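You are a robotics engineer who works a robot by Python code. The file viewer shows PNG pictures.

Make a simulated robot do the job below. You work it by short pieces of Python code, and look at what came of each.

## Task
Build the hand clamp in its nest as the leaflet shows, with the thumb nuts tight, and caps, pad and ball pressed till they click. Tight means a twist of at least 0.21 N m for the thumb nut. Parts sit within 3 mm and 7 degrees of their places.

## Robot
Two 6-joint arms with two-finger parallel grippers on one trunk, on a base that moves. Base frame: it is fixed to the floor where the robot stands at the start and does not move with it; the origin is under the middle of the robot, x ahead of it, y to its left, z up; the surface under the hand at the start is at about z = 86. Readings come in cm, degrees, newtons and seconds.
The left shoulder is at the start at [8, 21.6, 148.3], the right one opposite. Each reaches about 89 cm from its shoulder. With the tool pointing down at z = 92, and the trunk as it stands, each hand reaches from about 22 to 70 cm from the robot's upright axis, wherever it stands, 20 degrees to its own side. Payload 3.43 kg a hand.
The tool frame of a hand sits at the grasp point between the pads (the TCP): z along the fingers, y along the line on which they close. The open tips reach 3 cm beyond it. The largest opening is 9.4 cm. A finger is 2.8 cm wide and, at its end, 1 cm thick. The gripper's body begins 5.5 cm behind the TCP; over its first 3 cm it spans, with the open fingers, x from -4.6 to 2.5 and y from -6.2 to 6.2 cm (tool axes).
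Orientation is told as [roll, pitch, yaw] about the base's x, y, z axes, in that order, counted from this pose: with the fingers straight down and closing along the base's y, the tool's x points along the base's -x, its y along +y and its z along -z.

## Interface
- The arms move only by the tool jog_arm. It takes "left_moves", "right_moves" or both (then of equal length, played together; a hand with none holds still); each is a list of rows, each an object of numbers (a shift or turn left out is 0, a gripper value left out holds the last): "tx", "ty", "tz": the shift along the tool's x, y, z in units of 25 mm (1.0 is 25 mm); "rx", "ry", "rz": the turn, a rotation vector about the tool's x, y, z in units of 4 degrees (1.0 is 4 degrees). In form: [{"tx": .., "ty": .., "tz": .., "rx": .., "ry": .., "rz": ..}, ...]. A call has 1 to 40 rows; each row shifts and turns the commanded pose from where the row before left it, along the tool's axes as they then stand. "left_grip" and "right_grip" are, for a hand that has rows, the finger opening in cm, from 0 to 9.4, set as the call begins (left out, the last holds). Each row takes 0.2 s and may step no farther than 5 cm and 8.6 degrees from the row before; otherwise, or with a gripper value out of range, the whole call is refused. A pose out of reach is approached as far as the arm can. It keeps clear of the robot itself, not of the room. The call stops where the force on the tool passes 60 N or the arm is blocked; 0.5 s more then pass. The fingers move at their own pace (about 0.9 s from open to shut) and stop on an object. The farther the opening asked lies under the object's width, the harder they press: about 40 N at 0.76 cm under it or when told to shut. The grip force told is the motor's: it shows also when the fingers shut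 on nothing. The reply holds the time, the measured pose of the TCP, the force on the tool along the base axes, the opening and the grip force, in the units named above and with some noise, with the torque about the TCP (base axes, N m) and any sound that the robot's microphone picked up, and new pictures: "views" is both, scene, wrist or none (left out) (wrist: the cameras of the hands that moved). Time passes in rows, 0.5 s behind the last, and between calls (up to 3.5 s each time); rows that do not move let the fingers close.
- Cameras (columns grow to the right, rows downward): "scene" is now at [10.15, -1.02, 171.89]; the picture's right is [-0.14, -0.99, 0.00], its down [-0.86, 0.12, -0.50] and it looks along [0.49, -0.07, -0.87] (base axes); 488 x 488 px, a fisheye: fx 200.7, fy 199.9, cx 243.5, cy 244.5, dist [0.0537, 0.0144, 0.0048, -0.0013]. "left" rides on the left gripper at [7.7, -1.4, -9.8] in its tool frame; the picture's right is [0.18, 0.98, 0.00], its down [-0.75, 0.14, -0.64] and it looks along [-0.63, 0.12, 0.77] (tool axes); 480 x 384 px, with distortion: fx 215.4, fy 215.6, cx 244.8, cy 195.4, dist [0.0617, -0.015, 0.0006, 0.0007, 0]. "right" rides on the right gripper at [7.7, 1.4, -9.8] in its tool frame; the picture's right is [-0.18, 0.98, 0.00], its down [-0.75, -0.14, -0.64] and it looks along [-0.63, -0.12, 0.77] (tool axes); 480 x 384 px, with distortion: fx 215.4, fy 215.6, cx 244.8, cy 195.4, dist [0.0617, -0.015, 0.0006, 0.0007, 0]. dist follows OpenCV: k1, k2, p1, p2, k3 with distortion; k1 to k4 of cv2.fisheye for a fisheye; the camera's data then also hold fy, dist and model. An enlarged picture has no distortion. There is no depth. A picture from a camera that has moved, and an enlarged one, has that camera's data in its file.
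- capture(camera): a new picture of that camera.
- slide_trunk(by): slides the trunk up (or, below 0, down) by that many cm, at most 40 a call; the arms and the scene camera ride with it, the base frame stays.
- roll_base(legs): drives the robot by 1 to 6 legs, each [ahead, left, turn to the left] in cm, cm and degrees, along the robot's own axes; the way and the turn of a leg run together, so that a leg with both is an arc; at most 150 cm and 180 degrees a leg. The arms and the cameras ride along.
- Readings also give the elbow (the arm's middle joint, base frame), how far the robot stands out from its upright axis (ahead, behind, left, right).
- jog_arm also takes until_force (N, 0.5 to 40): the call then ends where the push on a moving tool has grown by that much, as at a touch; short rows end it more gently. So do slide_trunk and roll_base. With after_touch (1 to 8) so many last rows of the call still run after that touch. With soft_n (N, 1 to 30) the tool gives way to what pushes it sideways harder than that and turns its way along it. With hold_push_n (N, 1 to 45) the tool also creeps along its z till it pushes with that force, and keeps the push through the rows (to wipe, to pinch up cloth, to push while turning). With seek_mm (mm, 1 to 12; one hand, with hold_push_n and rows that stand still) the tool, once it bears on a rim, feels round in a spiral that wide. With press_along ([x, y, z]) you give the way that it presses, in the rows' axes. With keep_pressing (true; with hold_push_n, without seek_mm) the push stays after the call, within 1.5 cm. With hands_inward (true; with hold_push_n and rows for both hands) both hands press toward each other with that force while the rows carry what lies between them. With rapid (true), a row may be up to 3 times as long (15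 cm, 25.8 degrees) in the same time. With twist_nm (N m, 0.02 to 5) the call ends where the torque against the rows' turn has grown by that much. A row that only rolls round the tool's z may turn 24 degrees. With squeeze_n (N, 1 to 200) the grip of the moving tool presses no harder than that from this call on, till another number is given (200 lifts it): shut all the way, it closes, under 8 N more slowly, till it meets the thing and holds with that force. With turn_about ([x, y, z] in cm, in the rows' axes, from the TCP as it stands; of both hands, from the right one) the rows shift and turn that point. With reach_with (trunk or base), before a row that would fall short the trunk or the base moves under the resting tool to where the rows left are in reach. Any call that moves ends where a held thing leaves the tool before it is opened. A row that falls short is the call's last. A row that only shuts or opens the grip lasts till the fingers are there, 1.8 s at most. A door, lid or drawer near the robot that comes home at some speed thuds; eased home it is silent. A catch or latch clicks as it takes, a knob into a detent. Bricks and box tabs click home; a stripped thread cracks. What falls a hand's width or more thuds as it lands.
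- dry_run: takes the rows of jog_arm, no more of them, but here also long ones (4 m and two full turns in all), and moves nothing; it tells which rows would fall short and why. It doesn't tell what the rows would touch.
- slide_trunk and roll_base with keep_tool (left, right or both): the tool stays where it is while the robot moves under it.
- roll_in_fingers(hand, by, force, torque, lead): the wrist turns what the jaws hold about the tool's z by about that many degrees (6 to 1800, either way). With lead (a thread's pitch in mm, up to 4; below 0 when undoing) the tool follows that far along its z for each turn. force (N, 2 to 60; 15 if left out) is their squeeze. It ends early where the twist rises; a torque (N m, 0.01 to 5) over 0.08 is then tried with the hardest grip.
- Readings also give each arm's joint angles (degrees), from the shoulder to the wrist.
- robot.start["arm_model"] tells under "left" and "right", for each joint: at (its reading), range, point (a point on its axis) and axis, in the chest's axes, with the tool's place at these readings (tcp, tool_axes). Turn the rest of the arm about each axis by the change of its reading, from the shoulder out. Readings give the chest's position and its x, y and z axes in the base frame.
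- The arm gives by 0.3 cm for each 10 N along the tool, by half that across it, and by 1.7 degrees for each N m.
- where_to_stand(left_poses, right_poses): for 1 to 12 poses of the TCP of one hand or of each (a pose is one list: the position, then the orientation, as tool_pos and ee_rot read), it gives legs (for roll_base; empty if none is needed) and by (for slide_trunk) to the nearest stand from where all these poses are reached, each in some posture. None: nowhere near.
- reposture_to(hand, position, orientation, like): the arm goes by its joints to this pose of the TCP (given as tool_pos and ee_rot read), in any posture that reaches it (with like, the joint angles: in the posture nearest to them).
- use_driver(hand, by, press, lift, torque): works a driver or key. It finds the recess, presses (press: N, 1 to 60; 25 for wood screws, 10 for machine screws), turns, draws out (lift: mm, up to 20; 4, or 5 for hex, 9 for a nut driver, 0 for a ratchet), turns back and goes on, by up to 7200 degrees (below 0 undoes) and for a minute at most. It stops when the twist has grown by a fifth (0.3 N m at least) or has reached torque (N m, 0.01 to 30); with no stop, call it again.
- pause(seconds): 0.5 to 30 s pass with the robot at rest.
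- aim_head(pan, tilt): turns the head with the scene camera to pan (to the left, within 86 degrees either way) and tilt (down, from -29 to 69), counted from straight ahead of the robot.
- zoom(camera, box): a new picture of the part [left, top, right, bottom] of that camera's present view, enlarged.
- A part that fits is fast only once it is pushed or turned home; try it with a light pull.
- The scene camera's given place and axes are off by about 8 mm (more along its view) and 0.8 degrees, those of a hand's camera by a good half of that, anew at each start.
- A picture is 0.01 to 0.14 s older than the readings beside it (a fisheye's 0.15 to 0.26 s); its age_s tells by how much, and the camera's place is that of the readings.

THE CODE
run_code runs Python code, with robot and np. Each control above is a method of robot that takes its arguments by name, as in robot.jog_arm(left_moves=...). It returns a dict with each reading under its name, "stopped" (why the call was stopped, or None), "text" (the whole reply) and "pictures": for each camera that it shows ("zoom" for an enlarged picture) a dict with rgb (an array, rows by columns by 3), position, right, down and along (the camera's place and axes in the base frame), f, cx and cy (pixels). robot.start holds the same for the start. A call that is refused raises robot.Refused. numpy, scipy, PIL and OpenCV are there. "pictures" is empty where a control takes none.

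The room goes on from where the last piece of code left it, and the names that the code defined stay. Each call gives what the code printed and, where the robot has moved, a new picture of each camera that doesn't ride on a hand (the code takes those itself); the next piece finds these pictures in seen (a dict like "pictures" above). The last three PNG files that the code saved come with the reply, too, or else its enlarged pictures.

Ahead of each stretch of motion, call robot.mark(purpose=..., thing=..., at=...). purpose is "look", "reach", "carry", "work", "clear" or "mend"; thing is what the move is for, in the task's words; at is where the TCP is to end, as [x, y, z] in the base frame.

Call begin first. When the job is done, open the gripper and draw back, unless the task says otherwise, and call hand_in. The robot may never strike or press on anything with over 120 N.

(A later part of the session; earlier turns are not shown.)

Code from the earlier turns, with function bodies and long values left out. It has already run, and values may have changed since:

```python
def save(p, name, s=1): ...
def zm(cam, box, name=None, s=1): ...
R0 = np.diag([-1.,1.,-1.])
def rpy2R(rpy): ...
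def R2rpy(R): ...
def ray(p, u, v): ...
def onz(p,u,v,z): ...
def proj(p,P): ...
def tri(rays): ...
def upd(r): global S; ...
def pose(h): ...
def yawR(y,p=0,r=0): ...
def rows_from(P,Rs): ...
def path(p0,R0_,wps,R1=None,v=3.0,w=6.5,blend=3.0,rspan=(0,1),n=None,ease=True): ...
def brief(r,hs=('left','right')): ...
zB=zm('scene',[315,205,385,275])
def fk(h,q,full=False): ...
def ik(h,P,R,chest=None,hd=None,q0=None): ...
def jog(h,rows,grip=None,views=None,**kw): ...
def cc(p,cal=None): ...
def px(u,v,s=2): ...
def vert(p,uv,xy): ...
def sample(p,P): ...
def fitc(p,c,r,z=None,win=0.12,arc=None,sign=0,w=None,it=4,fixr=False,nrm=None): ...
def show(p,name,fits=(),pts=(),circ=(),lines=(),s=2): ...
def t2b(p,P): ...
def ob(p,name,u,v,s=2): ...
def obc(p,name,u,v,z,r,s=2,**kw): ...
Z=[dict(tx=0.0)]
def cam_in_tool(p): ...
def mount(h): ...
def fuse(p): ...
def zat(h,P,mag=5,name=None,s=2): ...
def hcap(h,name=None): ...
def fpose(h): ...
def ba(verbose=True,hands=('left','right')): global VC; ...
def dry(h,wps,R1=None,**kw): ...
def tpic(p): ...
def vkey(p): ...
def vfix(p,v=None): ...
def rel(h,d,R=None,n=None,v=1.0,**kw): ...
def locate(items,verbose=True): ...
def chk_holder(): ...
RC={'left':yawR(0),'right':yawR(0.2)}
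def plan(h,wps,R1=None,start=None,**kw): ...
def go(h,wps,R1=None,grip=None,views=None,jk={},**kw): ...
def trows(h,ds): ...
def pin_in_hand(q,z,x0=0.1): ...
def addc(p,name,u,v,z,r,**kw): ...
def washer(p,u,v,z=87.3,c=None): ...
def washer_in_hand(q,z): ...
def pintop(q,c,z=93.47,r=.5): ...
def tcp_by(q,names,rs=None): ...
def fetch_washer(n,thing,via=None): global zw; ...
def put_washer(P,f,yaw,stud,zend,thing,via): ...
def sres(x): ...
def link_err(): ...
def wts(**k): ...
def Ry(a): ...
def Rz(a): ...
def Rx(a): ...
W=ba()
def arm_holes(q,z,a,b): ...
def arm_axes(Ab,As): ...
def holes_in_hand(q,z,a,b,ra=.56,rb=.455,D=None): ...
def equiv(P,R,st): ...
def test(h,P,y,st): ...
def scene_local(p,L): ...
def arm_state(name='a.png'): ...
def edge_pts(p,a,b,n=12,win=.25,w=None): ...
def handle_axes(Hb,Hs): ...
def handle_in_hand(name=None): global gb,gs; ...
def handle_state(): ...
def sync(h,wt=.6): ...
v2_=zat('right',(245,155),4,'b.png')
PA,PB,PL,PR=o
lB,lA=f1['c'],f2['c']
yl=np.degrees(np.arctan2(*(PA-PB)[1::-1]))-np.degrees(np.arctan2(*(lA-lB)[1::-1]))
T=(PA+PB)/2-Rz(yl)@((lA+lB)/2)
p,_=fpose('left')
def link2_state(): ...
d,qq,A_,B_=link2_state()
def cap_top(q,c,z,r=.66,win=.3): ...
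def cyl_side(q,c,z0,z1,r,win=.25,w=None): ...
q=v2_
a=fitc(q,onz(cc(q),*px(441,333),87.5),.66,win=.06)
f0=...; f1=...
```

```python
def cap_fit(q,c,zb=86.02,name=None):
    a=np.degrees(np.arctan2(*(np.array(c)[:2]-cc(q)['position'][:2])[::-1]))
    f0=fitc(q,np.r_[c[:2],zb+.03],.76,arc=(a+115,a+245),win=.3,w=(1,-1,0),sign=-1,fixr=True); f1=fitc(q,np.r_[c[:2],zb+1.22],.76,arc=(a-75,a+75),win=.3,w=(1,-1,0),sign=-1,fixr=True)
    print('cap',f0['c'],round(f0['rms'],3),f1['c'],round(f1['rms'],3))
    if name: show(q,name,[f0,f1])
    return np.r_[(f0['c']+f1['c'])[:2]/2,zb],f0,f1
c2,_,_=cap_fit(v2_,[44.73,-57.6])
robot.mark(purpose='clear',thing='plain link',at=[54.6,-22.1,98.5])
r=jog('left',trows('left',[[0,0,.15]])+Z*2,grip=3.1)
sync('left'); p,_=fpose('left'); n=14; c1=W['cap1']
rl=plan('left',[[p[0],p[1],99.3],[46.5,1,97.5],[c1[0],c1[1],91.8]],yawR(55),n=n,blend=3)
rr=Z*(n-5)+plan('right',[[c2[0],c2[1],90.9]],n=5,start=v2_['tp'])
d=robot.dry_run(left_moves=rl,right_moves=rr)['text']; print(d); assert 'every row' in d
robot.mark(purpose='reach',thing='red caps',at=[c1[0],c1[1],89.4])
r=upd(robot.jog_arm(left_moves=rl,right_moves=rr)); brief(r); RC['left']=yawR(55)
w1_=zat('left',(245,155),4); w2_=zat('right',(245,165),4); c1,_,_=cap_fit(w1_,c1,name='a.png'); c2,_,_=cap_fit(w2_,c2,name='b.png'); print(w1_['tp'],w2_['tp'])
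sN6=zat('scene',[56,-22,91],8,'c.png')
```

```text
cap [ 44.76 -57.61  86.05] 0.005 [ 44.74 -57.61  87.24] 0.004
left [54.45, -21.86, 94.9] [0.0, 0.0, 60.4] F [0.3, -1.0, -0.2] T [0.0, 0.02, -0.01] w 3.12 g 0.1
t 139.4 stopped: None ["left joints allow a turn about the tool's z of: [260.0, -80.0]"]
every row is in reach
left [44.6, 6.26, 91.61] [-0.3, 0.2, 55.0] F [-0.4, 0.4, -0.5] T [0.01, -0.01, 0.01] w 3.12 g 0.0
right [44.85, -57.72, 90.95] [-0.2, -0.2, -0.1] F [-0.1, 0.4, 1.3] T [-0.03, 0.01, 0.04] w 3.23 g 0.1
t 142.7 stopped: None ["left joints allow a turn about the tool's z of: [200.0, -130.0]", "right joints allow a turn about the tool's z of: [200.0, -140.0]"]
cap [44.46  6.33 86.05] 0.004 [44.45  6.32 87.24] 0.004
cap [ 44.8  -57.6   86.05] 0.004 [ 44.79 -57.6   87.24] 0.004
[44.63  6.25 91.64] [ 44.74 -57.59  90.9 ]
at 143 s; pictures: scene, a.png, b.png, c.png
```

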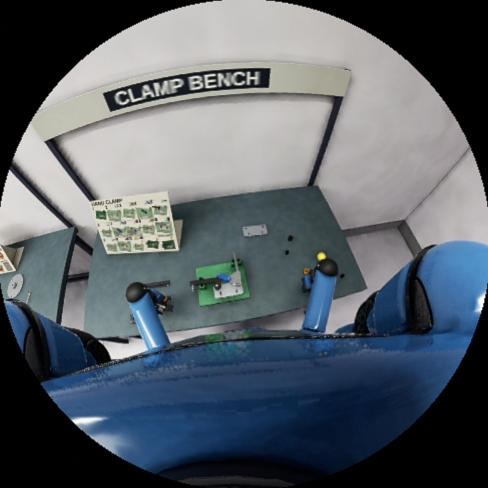

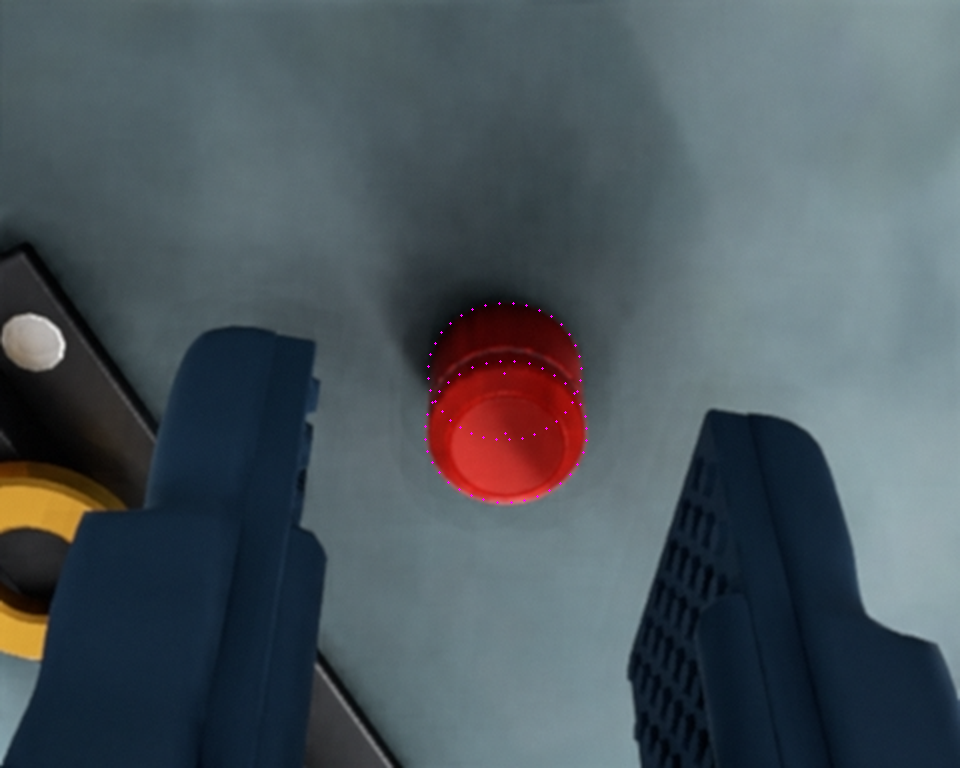

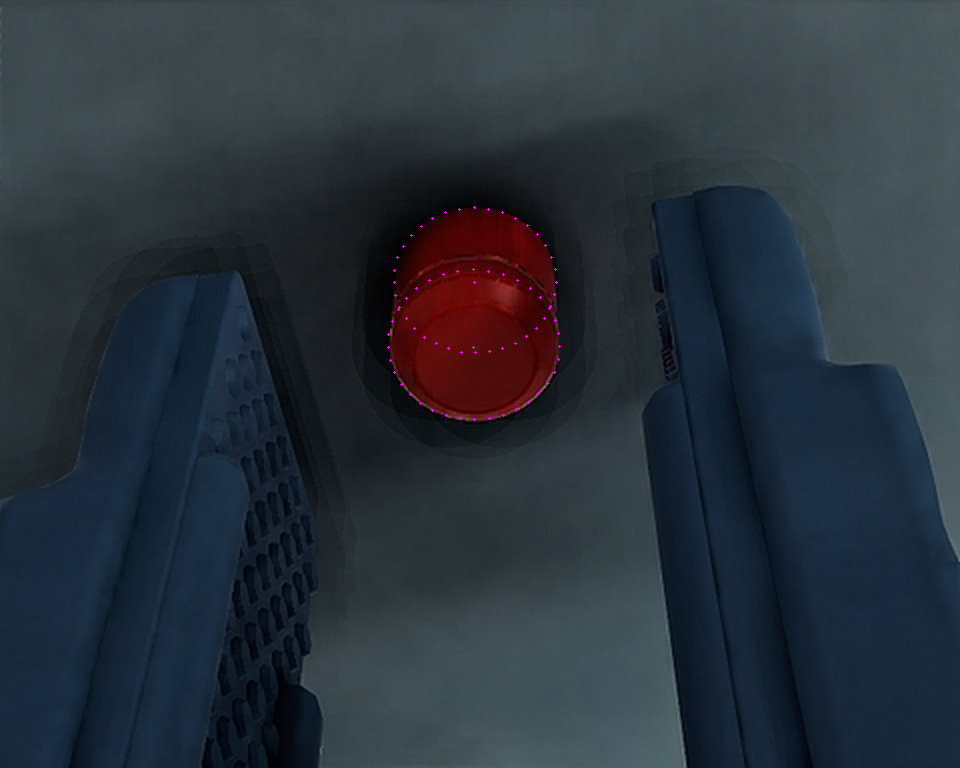

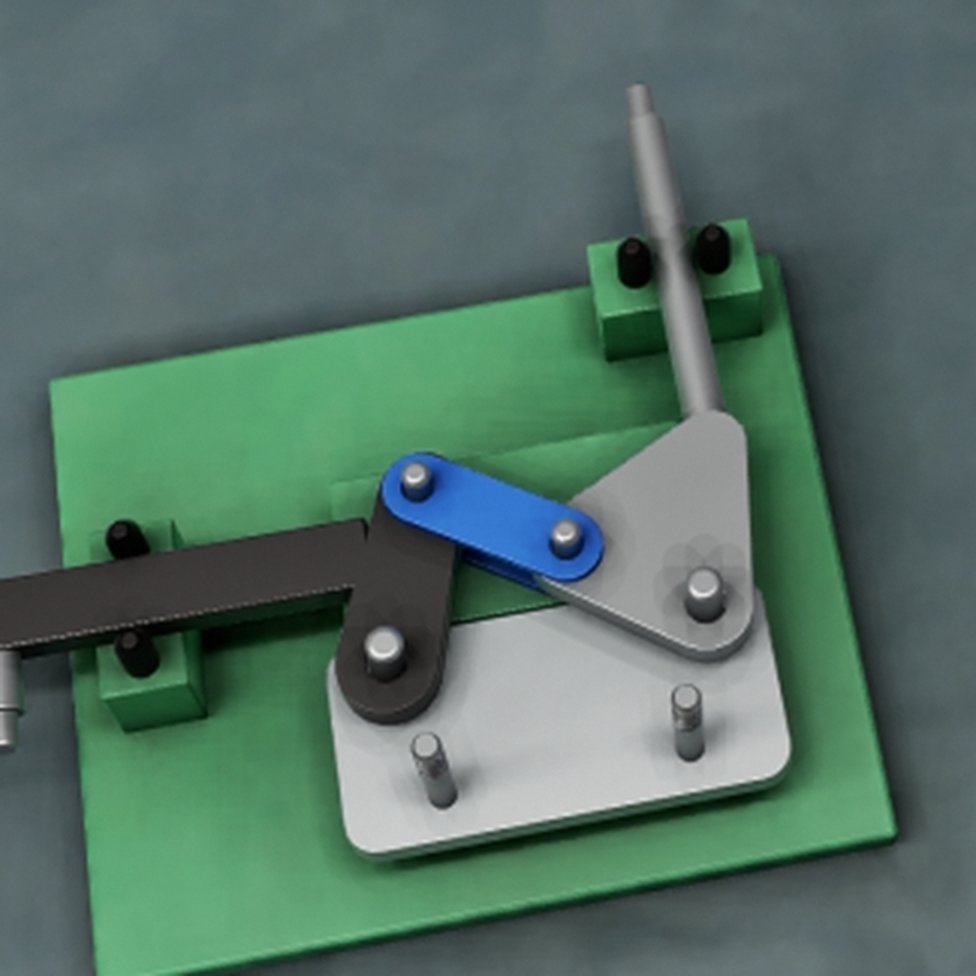

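```python
rl=plan('left',[[c1[0],c1[1],89.35]],n=3,start=w1_['tp']); rr=plan('right',[[c2[0],c2[1],89.3]],n=3,start=w2_['tp'])
r=upd(robot.jog_arm(left_moves=rl,right_moves=rr)); brief(r)
qa=zat('left',(245,175),4); qb=zat('right',(245,175),4); ca,_,_=cap_fit(qa,c1); cb,_,_=cap_fit(qb,c2); print(ca-qa['tp'],cb-qb['tp'])
assert max(np.abs((ca-qa['tp'])[:2]).max(),np.abs((cb-qb['tp'])[:2]).max())<.4
r=upd(robot.jog_arm(left_moves=Z,right_moves=Z,left_grip=0.0,right_grip=0.0,squeeze_n=40)); brief(r)
qa=zat('left',(245,175),4); qb=zat('right',(245,175),4)
capL,_,_=cap_fit(tpic(qa),[0,0],zb=86.02-qa['tp'][2],name='a.png'); capR,_,_=cap_fit(tpic(qb),[0,0],zb=86.02-qb['tp'][2],name='b.png'); print(capL,capR)
```

```text
left [44.46, 6.4, 89.36] [-0.2, 0.2, 55.0] F [0.1, -0.5, 0.0] T [-0.03, 0.01, -0.06] w 3.12 g 0.1
right [44.83, -57.68, 89.24] [-0.2, -0.1, -0.1] F [0.0, 0.1, -1.0] T [0.01, 0.01, 0.01] w 3.23 g 0.1
t 143.7 stopped: None ["left joints allow a turn about the tool's z of: [200.0, -140.0]", "right joints allow a turn about the tool's z of: [200.0, -140.0]"]
cap [44.45  6.31 86.05] 0.008 [44.45  6.29 87.24] 0.009
cap [ 44.84 -57.6   86.05] 0.004 [ 44.83 -57.6   87.24] 0.004
[ 0.03  0.01 -3.35] [ 0.03 -0.01 -3.2 ]
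left [44.47, 6.4, 89.35] [-0.2, 0.2, 55.0] F [0.2, 1.0, 0.2] T [-0.01, 0.0, -0.03] w 1.33 g 39.6
right [44.83, -57.67, 89.2] [-0.2, -0.1, -0.1] F [0.3, -0.1, 1.1] T [0.03, 0.0, -0.01] w 1.34 g 40.1
t 144.7 stopped: None ["left joints allow a turn about the tool's z of: [200.0, -140.0]", "right joints allow a turn about the tool's z of: [200.0, -140.0]"]
cap [ 0.06 -0.02 -3.3 ] 0.014 [ 0.04 -0.02 -2.11] 0.008
cap [ 0.04  0.   -3.14] 0.004 [ 0.04  0.01 -1.95] 0.041
[ 0.05 -0.02 -3.33] [ 0.04  0.01 -3.17]
at 145 s; pictures: scene, a.png, b.png
```

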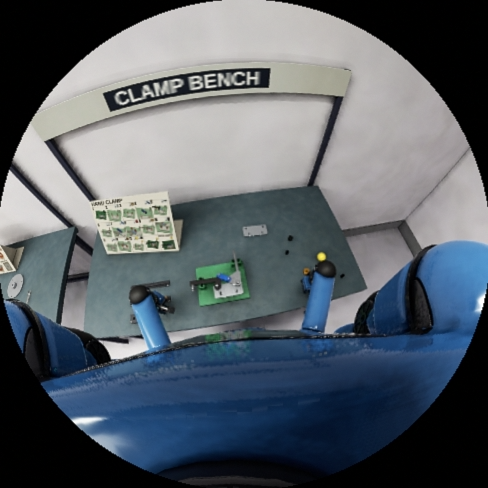

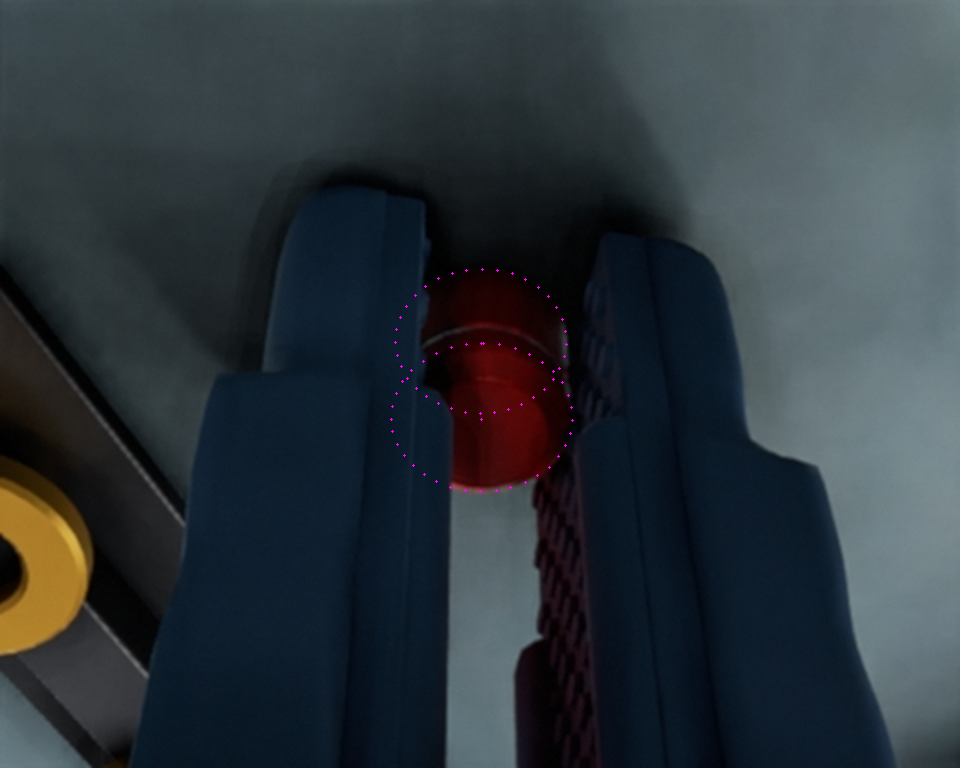

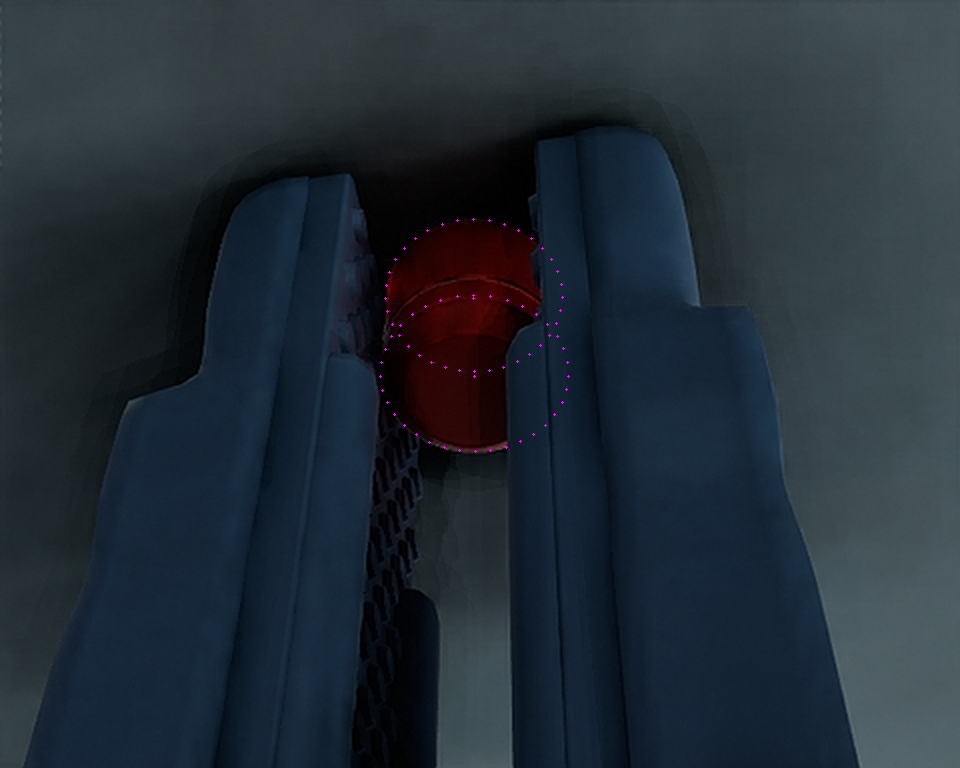

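```python
q=scene_local(sN6,dict(sL=(426,745),sR=(686,696),pa1=(128,640),pa2=(118,527),pb1=(632,245),pb2=(713,232)))
PA,PB=[onz(q,*px(*uv),93.15) for uv in ((415,473),(565,530))]; print(PA,PB)
def align(h,P,off,studs,zgap=.3,tol=.13,view=((305,140),2.2),extra=()):
    """trim the hand till the held point off (hand frame) is over P; returns the rest and the corrected picture"""
    for k in range(4):
        q=zat(h,*view); qq=tcp_by(q,studs); X=qq['tp']+qq['tR']@R0@off; d=P-X; print('tcp',q['tp'],qq['tp'],'d',d)
        show(qq,'a.png',circ=[(W[s],.3) for s in studs]+[(P,.22)]+list(extra)); assert np.linalg.norm(q['tp']-qq['tp'])<0.3
        if np.hypot(*d[:2])<tol: break
        jog(h,trows(h,[[d[0]*.45,d[1]*.45,min(0,d[2]+zgap)/2]]*2))
    return d,qq
T=PA-Rz(55)@capL+[0,0,1.0]
robot.mark(purpose='carry',thing='first red cap',at=[T[0],T[1],95.5])
sync('left'); p,_=fpose('left')
r=go('left',[[p[0],p[1],94.5],[54,-14,99],T],yawR(55),v=3.8,blend=4)
d,qq=align('left',PA,capL,['sR','sL'],extra=[(PB,.22)])
```

```text
res [0.03 0.01 0.04 0.05 0.02 0.02]
[ 55.58 -20.09  93.15] [ 53.39 -23.93  93.15]
left [55.41, -20.12, 97.57] [0.2, 0.2, 55.0] F [0.1, 0.5, 0.4] T [0.01, 0.02, 0.01] w 1.33 g 40.0
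t 147.5 stopped: None ["left joints allow a turn about the tool's z of: [250.0, -90.0]"]
tcp [ 55.39 -20.14  97.57] [ 55.36 -20.02  97.38] d [ 0.2  -0.11 -0.9 ]
left [55.72, -20.25, 96.86] [0.2, 0.2, 55.0] F [-0.4, 0.0, -0.4] T [-0.02, -0.01, -0.03] w 1.33 g 39.6
t 148.4 stopped: None ["left joints allow a turn about the tool's z of: [250.0, -90.0]"]
tcp [ 55.72 -20.23  96.89] [ 55.67 -20.19  96.87] d [-0.12  0.07 -0.39]
left [55.54, -20.11, 96.74] [0.2, 0.2, 55.0] F [0.3, -1.3, -0.3] T [0.03, -0.04, -0.03] w 1.33 g 40.3
t 149.2 stopped: None ["left joints allow a turn about the tool's z of: [250.0, -90.0]"]
tcp [ 55.5  -20.16  96.8 ] [ 55.42 -20.12  96.8 ] d [ 0.13  0.   -0.32]
left [55.5, -20.26, 96.72] [0.3, 0.2, 55.0] F [-0.2, 0.2, 0.1] T [-0.02, 0.01, 0.01] w 1.33 g 39.7
t 149.8 stopped: None ["left joints allow a turn about the tool's z of: [250.0, -90.0]"]
tcp [ 55.54 -20.21  96.77] [ 55.55 -20.1   96.73] d [ 0.01 -0.02 -0.25]
at 150 s; pictures: scene, a.png
```

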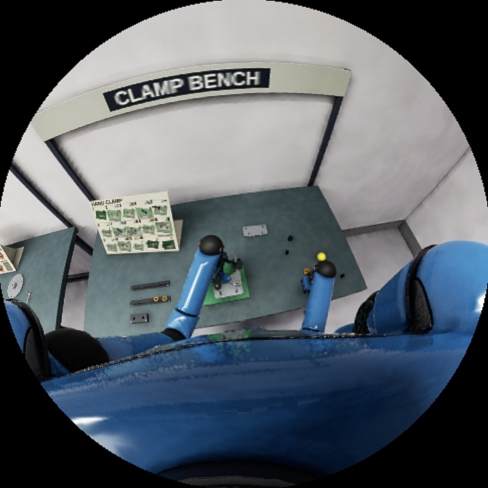

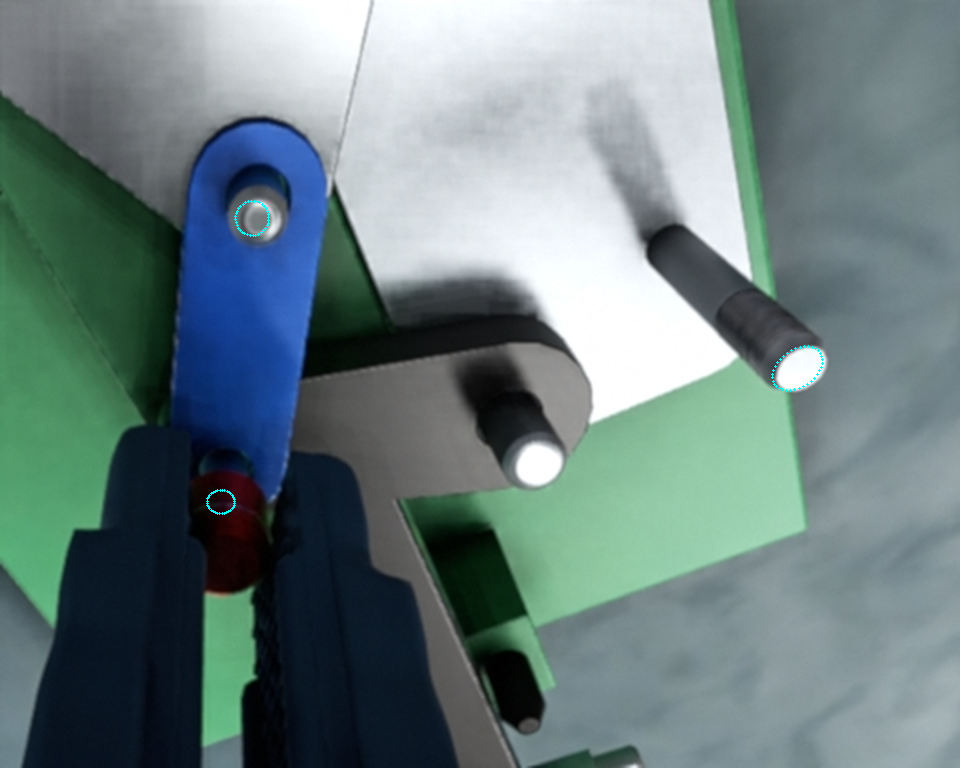

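```python
def loc(h,names,verbose=True):
    """the hand's pose, corrected by stud tops, each in its own enlargement"""
    ref=hcap(h); its=[]
    for n in names:
        u,v=proj(cc(ref),W[n])[0]
        if not(12<u<468 and 12<v<372): continue
        q=zat(h,W[n],5); f=fitc(q,W[n],.3,win=.15,fixr=True,it=2); f=fitc(q,f['c'],.3,win=.04,fixr=True)
        if verbose: print('  ',n,(f['c']-W[n]).round(2),round(f['rms'],3),end='')
        if f['rms']<.015 and np.linalg.norm(f['c']-W[n])<.35: its.append((q,f['uv'],W[n]))
    v=locate(its,False) if its else np.zeros(6)
    if verbose: print('  used',len(its))
    return vfix(ref,v),v
def align(h,P,off,studs,zgap=.3,tol=.14,view=((260,150),2.6),extra=(),nmax=2):
    for k in range(nmax+1):
        qq,v=loc(h,studs); X=qq['tp']+qq['tR']@R0@off; d=P-X; print('tcp',qq['tp'],'d',d)
        if np.hypot(*d[:2])<tol or k==nmax: break
        jog(h,trows(h,[[d[0]*.42,d[1]*.42,min(0,d[2]+zgap)/2]]*2))
    show(vfix(zat(h,*view),v),'a.png',circ=[(W[s],.3) for s in studs]+[(P,.22)]+list(extra))
    return d,qq
d,qq=align('left',PA,capL,['sR','sL'],extra=[(PB,.22),(np.r_[PA[:2],92.2],.4)],nmax=0,view=((250,140),3.5))
```

```text
sL [-0.06 -0.06  0.  ] 0.002  used 1
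tcp [ 55.61 -20.16  96.78] d [-0.05  0.04 -0.3 ]
at 150 s; pictures: a.png
```

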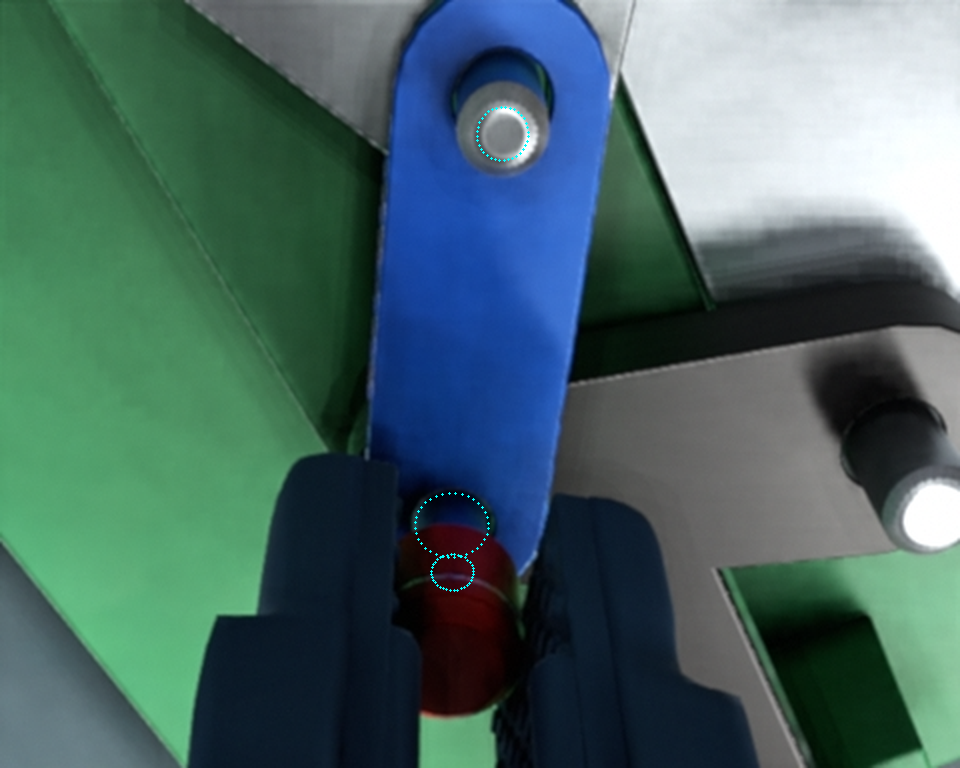

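```python
robot.mark(purpose='work',thing='first red cap',at=[55.58,-20.1,95.55])
r=jog('left',trows('left',[[d[0],d[1],-.15]]+[[0,0,-.15]]*15),until_force=25)
qq,v=loc('left',['sL']); print(qq['tp'])
q=zat('left',(245,165),4); cap_fit(tpic(q),[0,0],zb=capL[2],name='a.png');
```

```text
left [55.63, -20.11, 95.44] [0.1, 0.0, 54.8] F [-0.9, 1.2, 2.2] T [0.0, -0.03, -0.01] w 1.33 g 40.0
t 153.6 stopped: stopped in row 16 (left hand): the force on the tool changed by as much as was asked; the commanded pose now lies on the row's line, as far along as the tool got ["left joints allow a turn about the tool's z of: [250.0, -90.0]", 'heard: snap', "stopped in row 16 (left hand): the force on the tool changed by as much as was asked; the commanded pose now lies on the row's line, as far along as the tool got"]
   sL [ 0.05 -0.03  0.  ] 0.002  used 1
[ 55.63 -20.18  95.58]
cap [ 0.07 -0.01 -3.3 ] 0.022 [ 0.06 -0.06 -2.11] 0.008
at 154 s; pictures: scene, a.png
```

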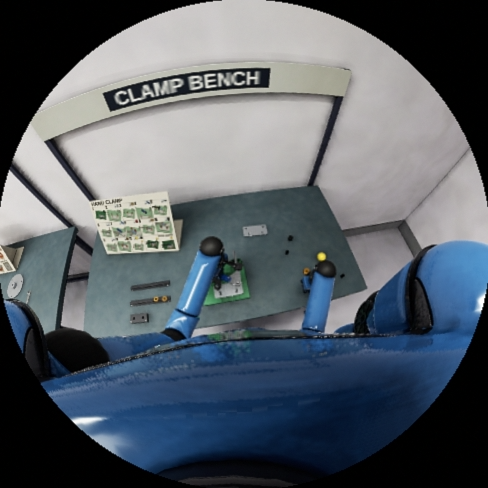

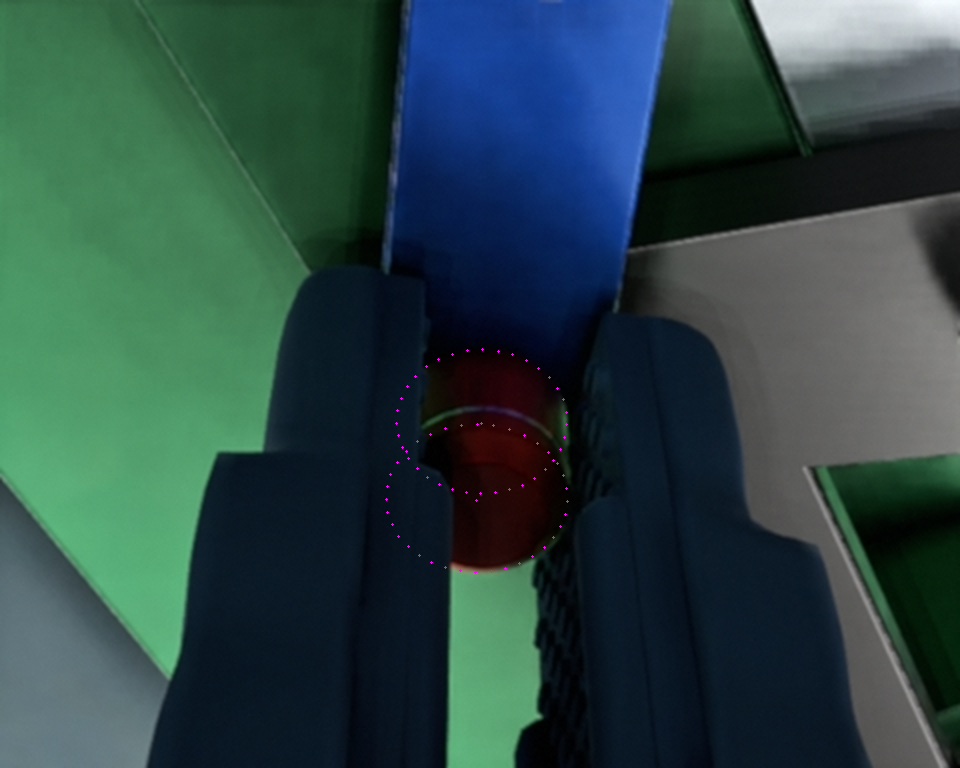

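```python
qbefore=zat('left',(245,150),4)
r=jog('left',trows('left',[[0,0,.1]]*4)+Z*2,until_force=3.5); print([l for l in r['text'].split('\n') if 'mean' in l])
q=zat('left',(245,150),4); print(q['tp'])
save(np.concatenate([qbefore['rgb'],q['rgb']],1),'a.png',1.6)
```

```text
left [55.61, -20.1, 95.44] [0.1, 0.0, 55.0] F [-0.9, 0.8, -1.0] T [0.0, -0.05, -0.01] w 1.33 g 40.0
t 155.1 stopped: stopped in row 5 (left hand): the force on the tool changed by as much as was asked; the commanded pose now lies on the row's line, as far along as the tool got ["left joints allow a turn about the tool's z of: [250.0, -90.0]", "stopped in row 5 (left hand): the force on the tool changed by as much as was asked; the commanded pose now lies on the row's line, as far along as the tool got"]
[]
[ 55.63 -20.17  95.56]
at 155 s; pictures: scene, a.png
```

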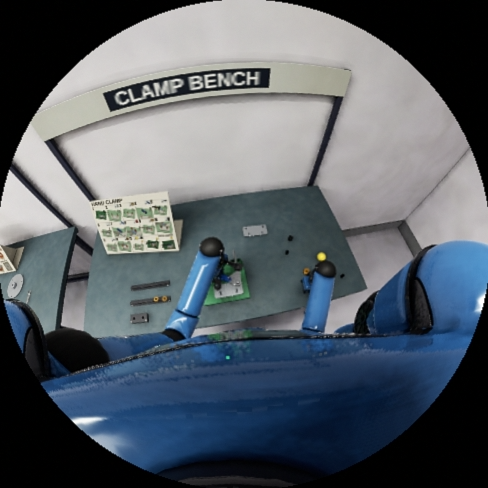

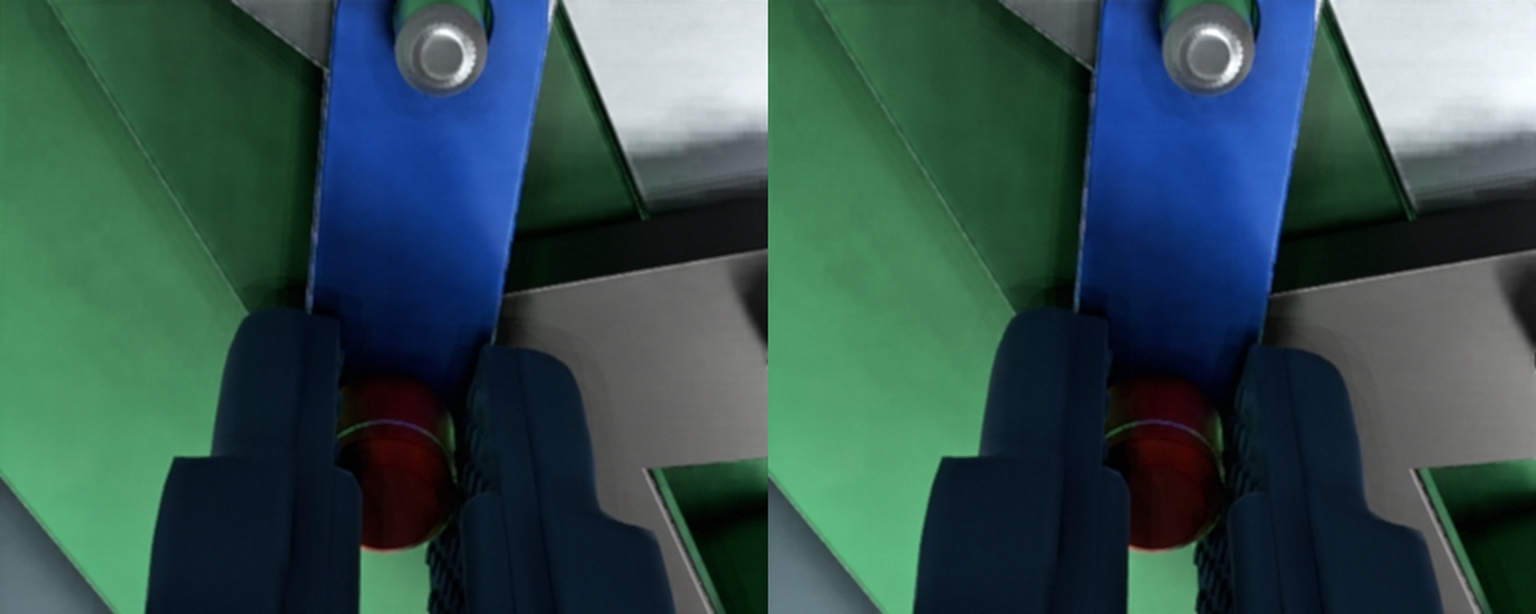

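```python
robot.mark(purpose='clear',thing='first red cap',at=[55.6,-20.1,99])
r=jog('left',Z,grip=3.0)
sync('left'); sync('right'); pl_,_=fpose('left'); pr_,_=fpose('right'); w=W['w3']; T=PB-Rz(0)@capR+[0,0,1.0]
rl=plan('left',[[pl_[0],pl_[1],99.6],[w[0]+.5,w[1]-5,98],[w[0],w[1],92.0]],yawR(90),n=14,blend=3,rspan=(.1,.95))+Z*4
rr=Z*2+plan('right',[[pr_[0],pr_[1],94.5],[53,-31,99.3],T],yawR(0),n=16,blend=4)
d=robot.dry_run(left_moves=rl,right_moves=rr)['text']; print(d); assert 'every row' in d
robot.mark(purpose='carry',thing='second red cap',at=[T[0],T[1],95.4])
r=upd(robot.jog_arm(left_moves=rl,right_moves=rr,left_grip=3.5)); brief(r); RC['left']=yawR(90); RC['right']=yawR(0)
d,qq=align('right',PB,capR,['sR','sL'],extra=[(np.r_[PB[:2],92.2],.4)],view=((260,140),3))
```

```text
left [55.64, -20.11, 95.42] [0.1, 0.0, 55.0] F [0.3, -0.1, 0.1] T [-0.01, -0.01, -0.01] w 2.96 g 0.0
t 155.8 stopped: None ["left joints allow a turn about the tool's z of: [250.0, -90.0]"]
every row is in reach
left [49.27, 9.97, 91.94] [-0.1, 0.2, 89.7] F [0.3, -0.4, 0.5] T [-0.02, 0.01, -0.01] w 3.46 g 0.0
right [53.44, -23.99, 97.4] [-0.2, -0.1, -0.1] F [0.7, 0.3, 1.3] T [-0.03, 0.0, 0.0] w 1.34 g 39.9
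t 159.9 stopped: None ["left joints allow a turn about the tool's z of: [230.0, -100.0]", "right joints allow a turn about the tool's z of: [130.0, -200.0]"]
   sR [-0.09  0.04  0.  ] 0.006   sL [-0.11 -0.01  0.  ] 0.005  used 2
tcp [ 53.34 -24.03  97.41] d [-0.    0.1  -1.09]
at 160 s; pictures: scene, a.png
```

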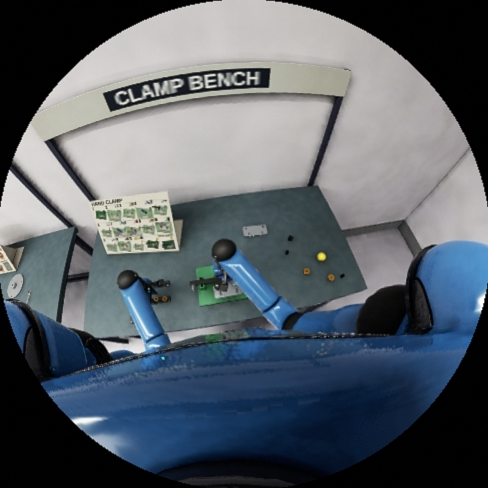

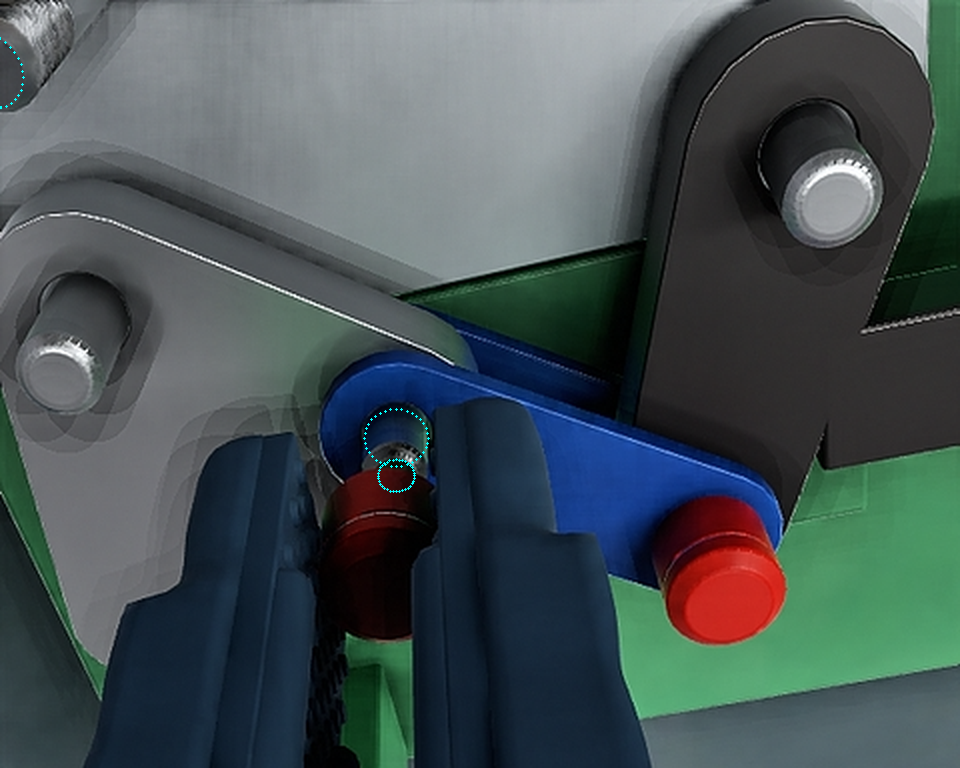

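```python
robot.mark(purpose='work',thing='second red cap',at=[53.35,-23.93,95.35])
r=jog('right',trows('right',[[d[0]/2,d[1]/2,-.35]]*2+[[0,0,-.2]]*13),until_force=25)
qq,v=loc('right',['sL','sR']); print(qq['tp'])
if 'snap' in r['text']:
    r=jog('right',trows('right',[[0,0,.1]]*4)+Z,until_force=3.5)
q=vfix(zat('right',(260,150),3),v); save(q,'a.png',2)
```

```text
right [53.52, -23.98, 95.32] [-0.2, -0.2, 0.0] F [0.0, 0.6, 1.7] T [0.05, -0.11, 0.01] w 1.34 g 39.6
t 163.4 stopped: stopped in row 15 (right hand): the force on the tool changed by as much as was asked; the commanded pose now lies on the row's line, as far along as the tool got ["right joints allow a turn about the tool's z of: [130.0, -200.0]", 'heard: snap', "stopped in row 15 (right hand): the force on the tool changed by as much as was asked; the commanded pose now lies on the row's line, as far along as the tool got"]
   sL [-0.12 -0.04  0.  ] 0.006   sR [-0.11  0.01  0.  ] 0.006  used 2
[ 53.5  -23.89  95.39]
right [53.43, -23.77, 95.41] [-0.2, -0.2, -0.1] F [-1.1, -0.9, -1.9] T [-0.02, -0.02, 0.02] w 1.34 g 40.0
t 164.6 stopped: stopped in row 3 (right hand): the force on the tool changed by as much as was asked; the commanded pose now lies on the row's line, as far along as the tool got ["right joints allow a turn about the tool's z of: [130.0, -200.0]", "stopped in row 3 (right hand): the force on the tool changed by as much as was asked; the commanded pose now lies on the row's line, as far along as the tool got"]
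at 165 s; pictures: scene, a.png
```

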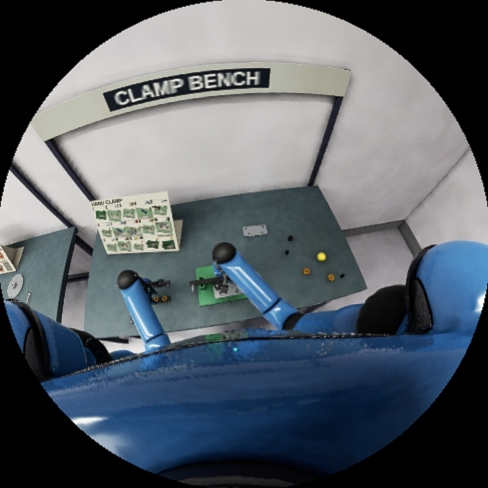

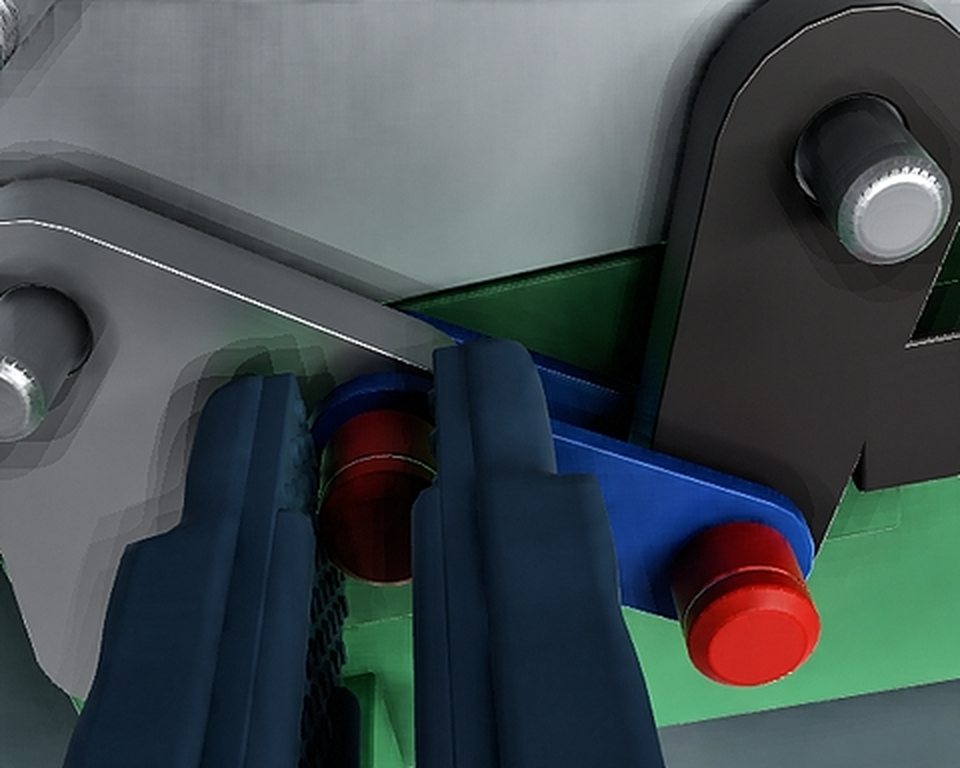

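```python
robot.mark(purpose='clear',thing='second red cap',at=[53.4,-23.9,99])
r=jog('right',Z,grip=3.0)
sp2=onz(cc(zB),*px(729,524),88.0); print('spacer 2',sp2)
q=zat('left',(240,140),3.5); f=washer(q,0,0,c=W['w3']); f=washer(q,0,0,c=f['c']); print('washer',f['c'],round(f['r'],3),round(f['rms'],3),'tcp',q['tp']); assert f['rms']<.02
sync('right'); pr_,_=fpose('right'); n=18
rr=plan('right',[[pr_[0],pr_[1],99.6],[50,-71,98],[sp2[0],sp2[1],93]],yawR(-15),n=n,blend=3.5)
rl=Z*(n-4)+plan('left',[[f['c'][0],f['c'][1],89.6]],n=4,start=q['tp'])
d=robot.dry_run(left_moves=rl,right_moves=rr)['text']; print(d); assert 'every row' in d
robot.mark(purpose='reach',thing='third washer',at=[f['c'][0],f['c'][1],89.6])
r=upd(robot.jog_arm(left_moves=rl,right_moves=rr)); brief(r); RC['right']=yawR(-15)
q=zat('left',(245,175),4); f=washer(q,0,0,c=f['c']); print(f['c']-q['tp'],f['rms']); assert np.abs((f['c']-q['tp'])[:2]).max()<.4
r=jog('left',Z,grip=0.0,squeeze_n=15)
q=zat('left',(245,175),4); zw=87.42-q['tp'][2]; fW,f1=washer_in_hand(q,zw); show(tpic(q),'a.png',[fW,f1])
x1=zat('right',(245,155),4,'b.png'); sN7=zat('scene',[54,-22,91],9,'c.png')
```

```text
right [53.38, -23.73, 95.45] [-0.2, -0.2, -0.1] F [-0.1, -0.3, 0.3] T [-0.01, 0.01, 0.02] w 2.95 g 0.0
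t 165.4 stopped: None ["right joints allow a turn about the tool's z of: [130.0, -200.0]"]
spacer 2 [ 48.08 -77.43  88.  ]
washer [49.45  9.79 87.45] 1.078 0.003 tcp [49.26  9.98 91.97]
every row is in reach
left [49.34, 9.72, 89.53] [0.0, 0.2, 89.7] F [0.2, -0.5, -0.9] T [0.0, -0.01, 0.03] w 3.46 g 0.1
right [48.24, -77.68, 93.03] [0.2, 0.0, -14.7] F [0.1, -0.1, -0.7] T [0.0, 0.01, 0.0] w 2.95 g 0.0
t 169.4 stopped: None ["left joints allow a turn about the tool's z of: [230.0, -100.0]", "right joints allow a turn about the tool's z of: [200.0, -130.0]"]
[ 0.02 -0.03 -2.1 ] 0.002824681540168905
left [49.32, 9.71, 89.54] [0.0, 0.1, 89.7] F [-0.3, 0.1, 0.8] T [-0.01, 0.01, 0.01] w 2.11 g 12.1
t 171.3 stopped: None ["left joints allow a turn about the tool's z of: [230.0, -100.0]"]
washer in hand [-0.01 -0.02 -2.14] 0.002 [-0.02 -0.03 -2.14] 0.004
at 171 s; pictures: scene, a.png, b.png, c.png
```

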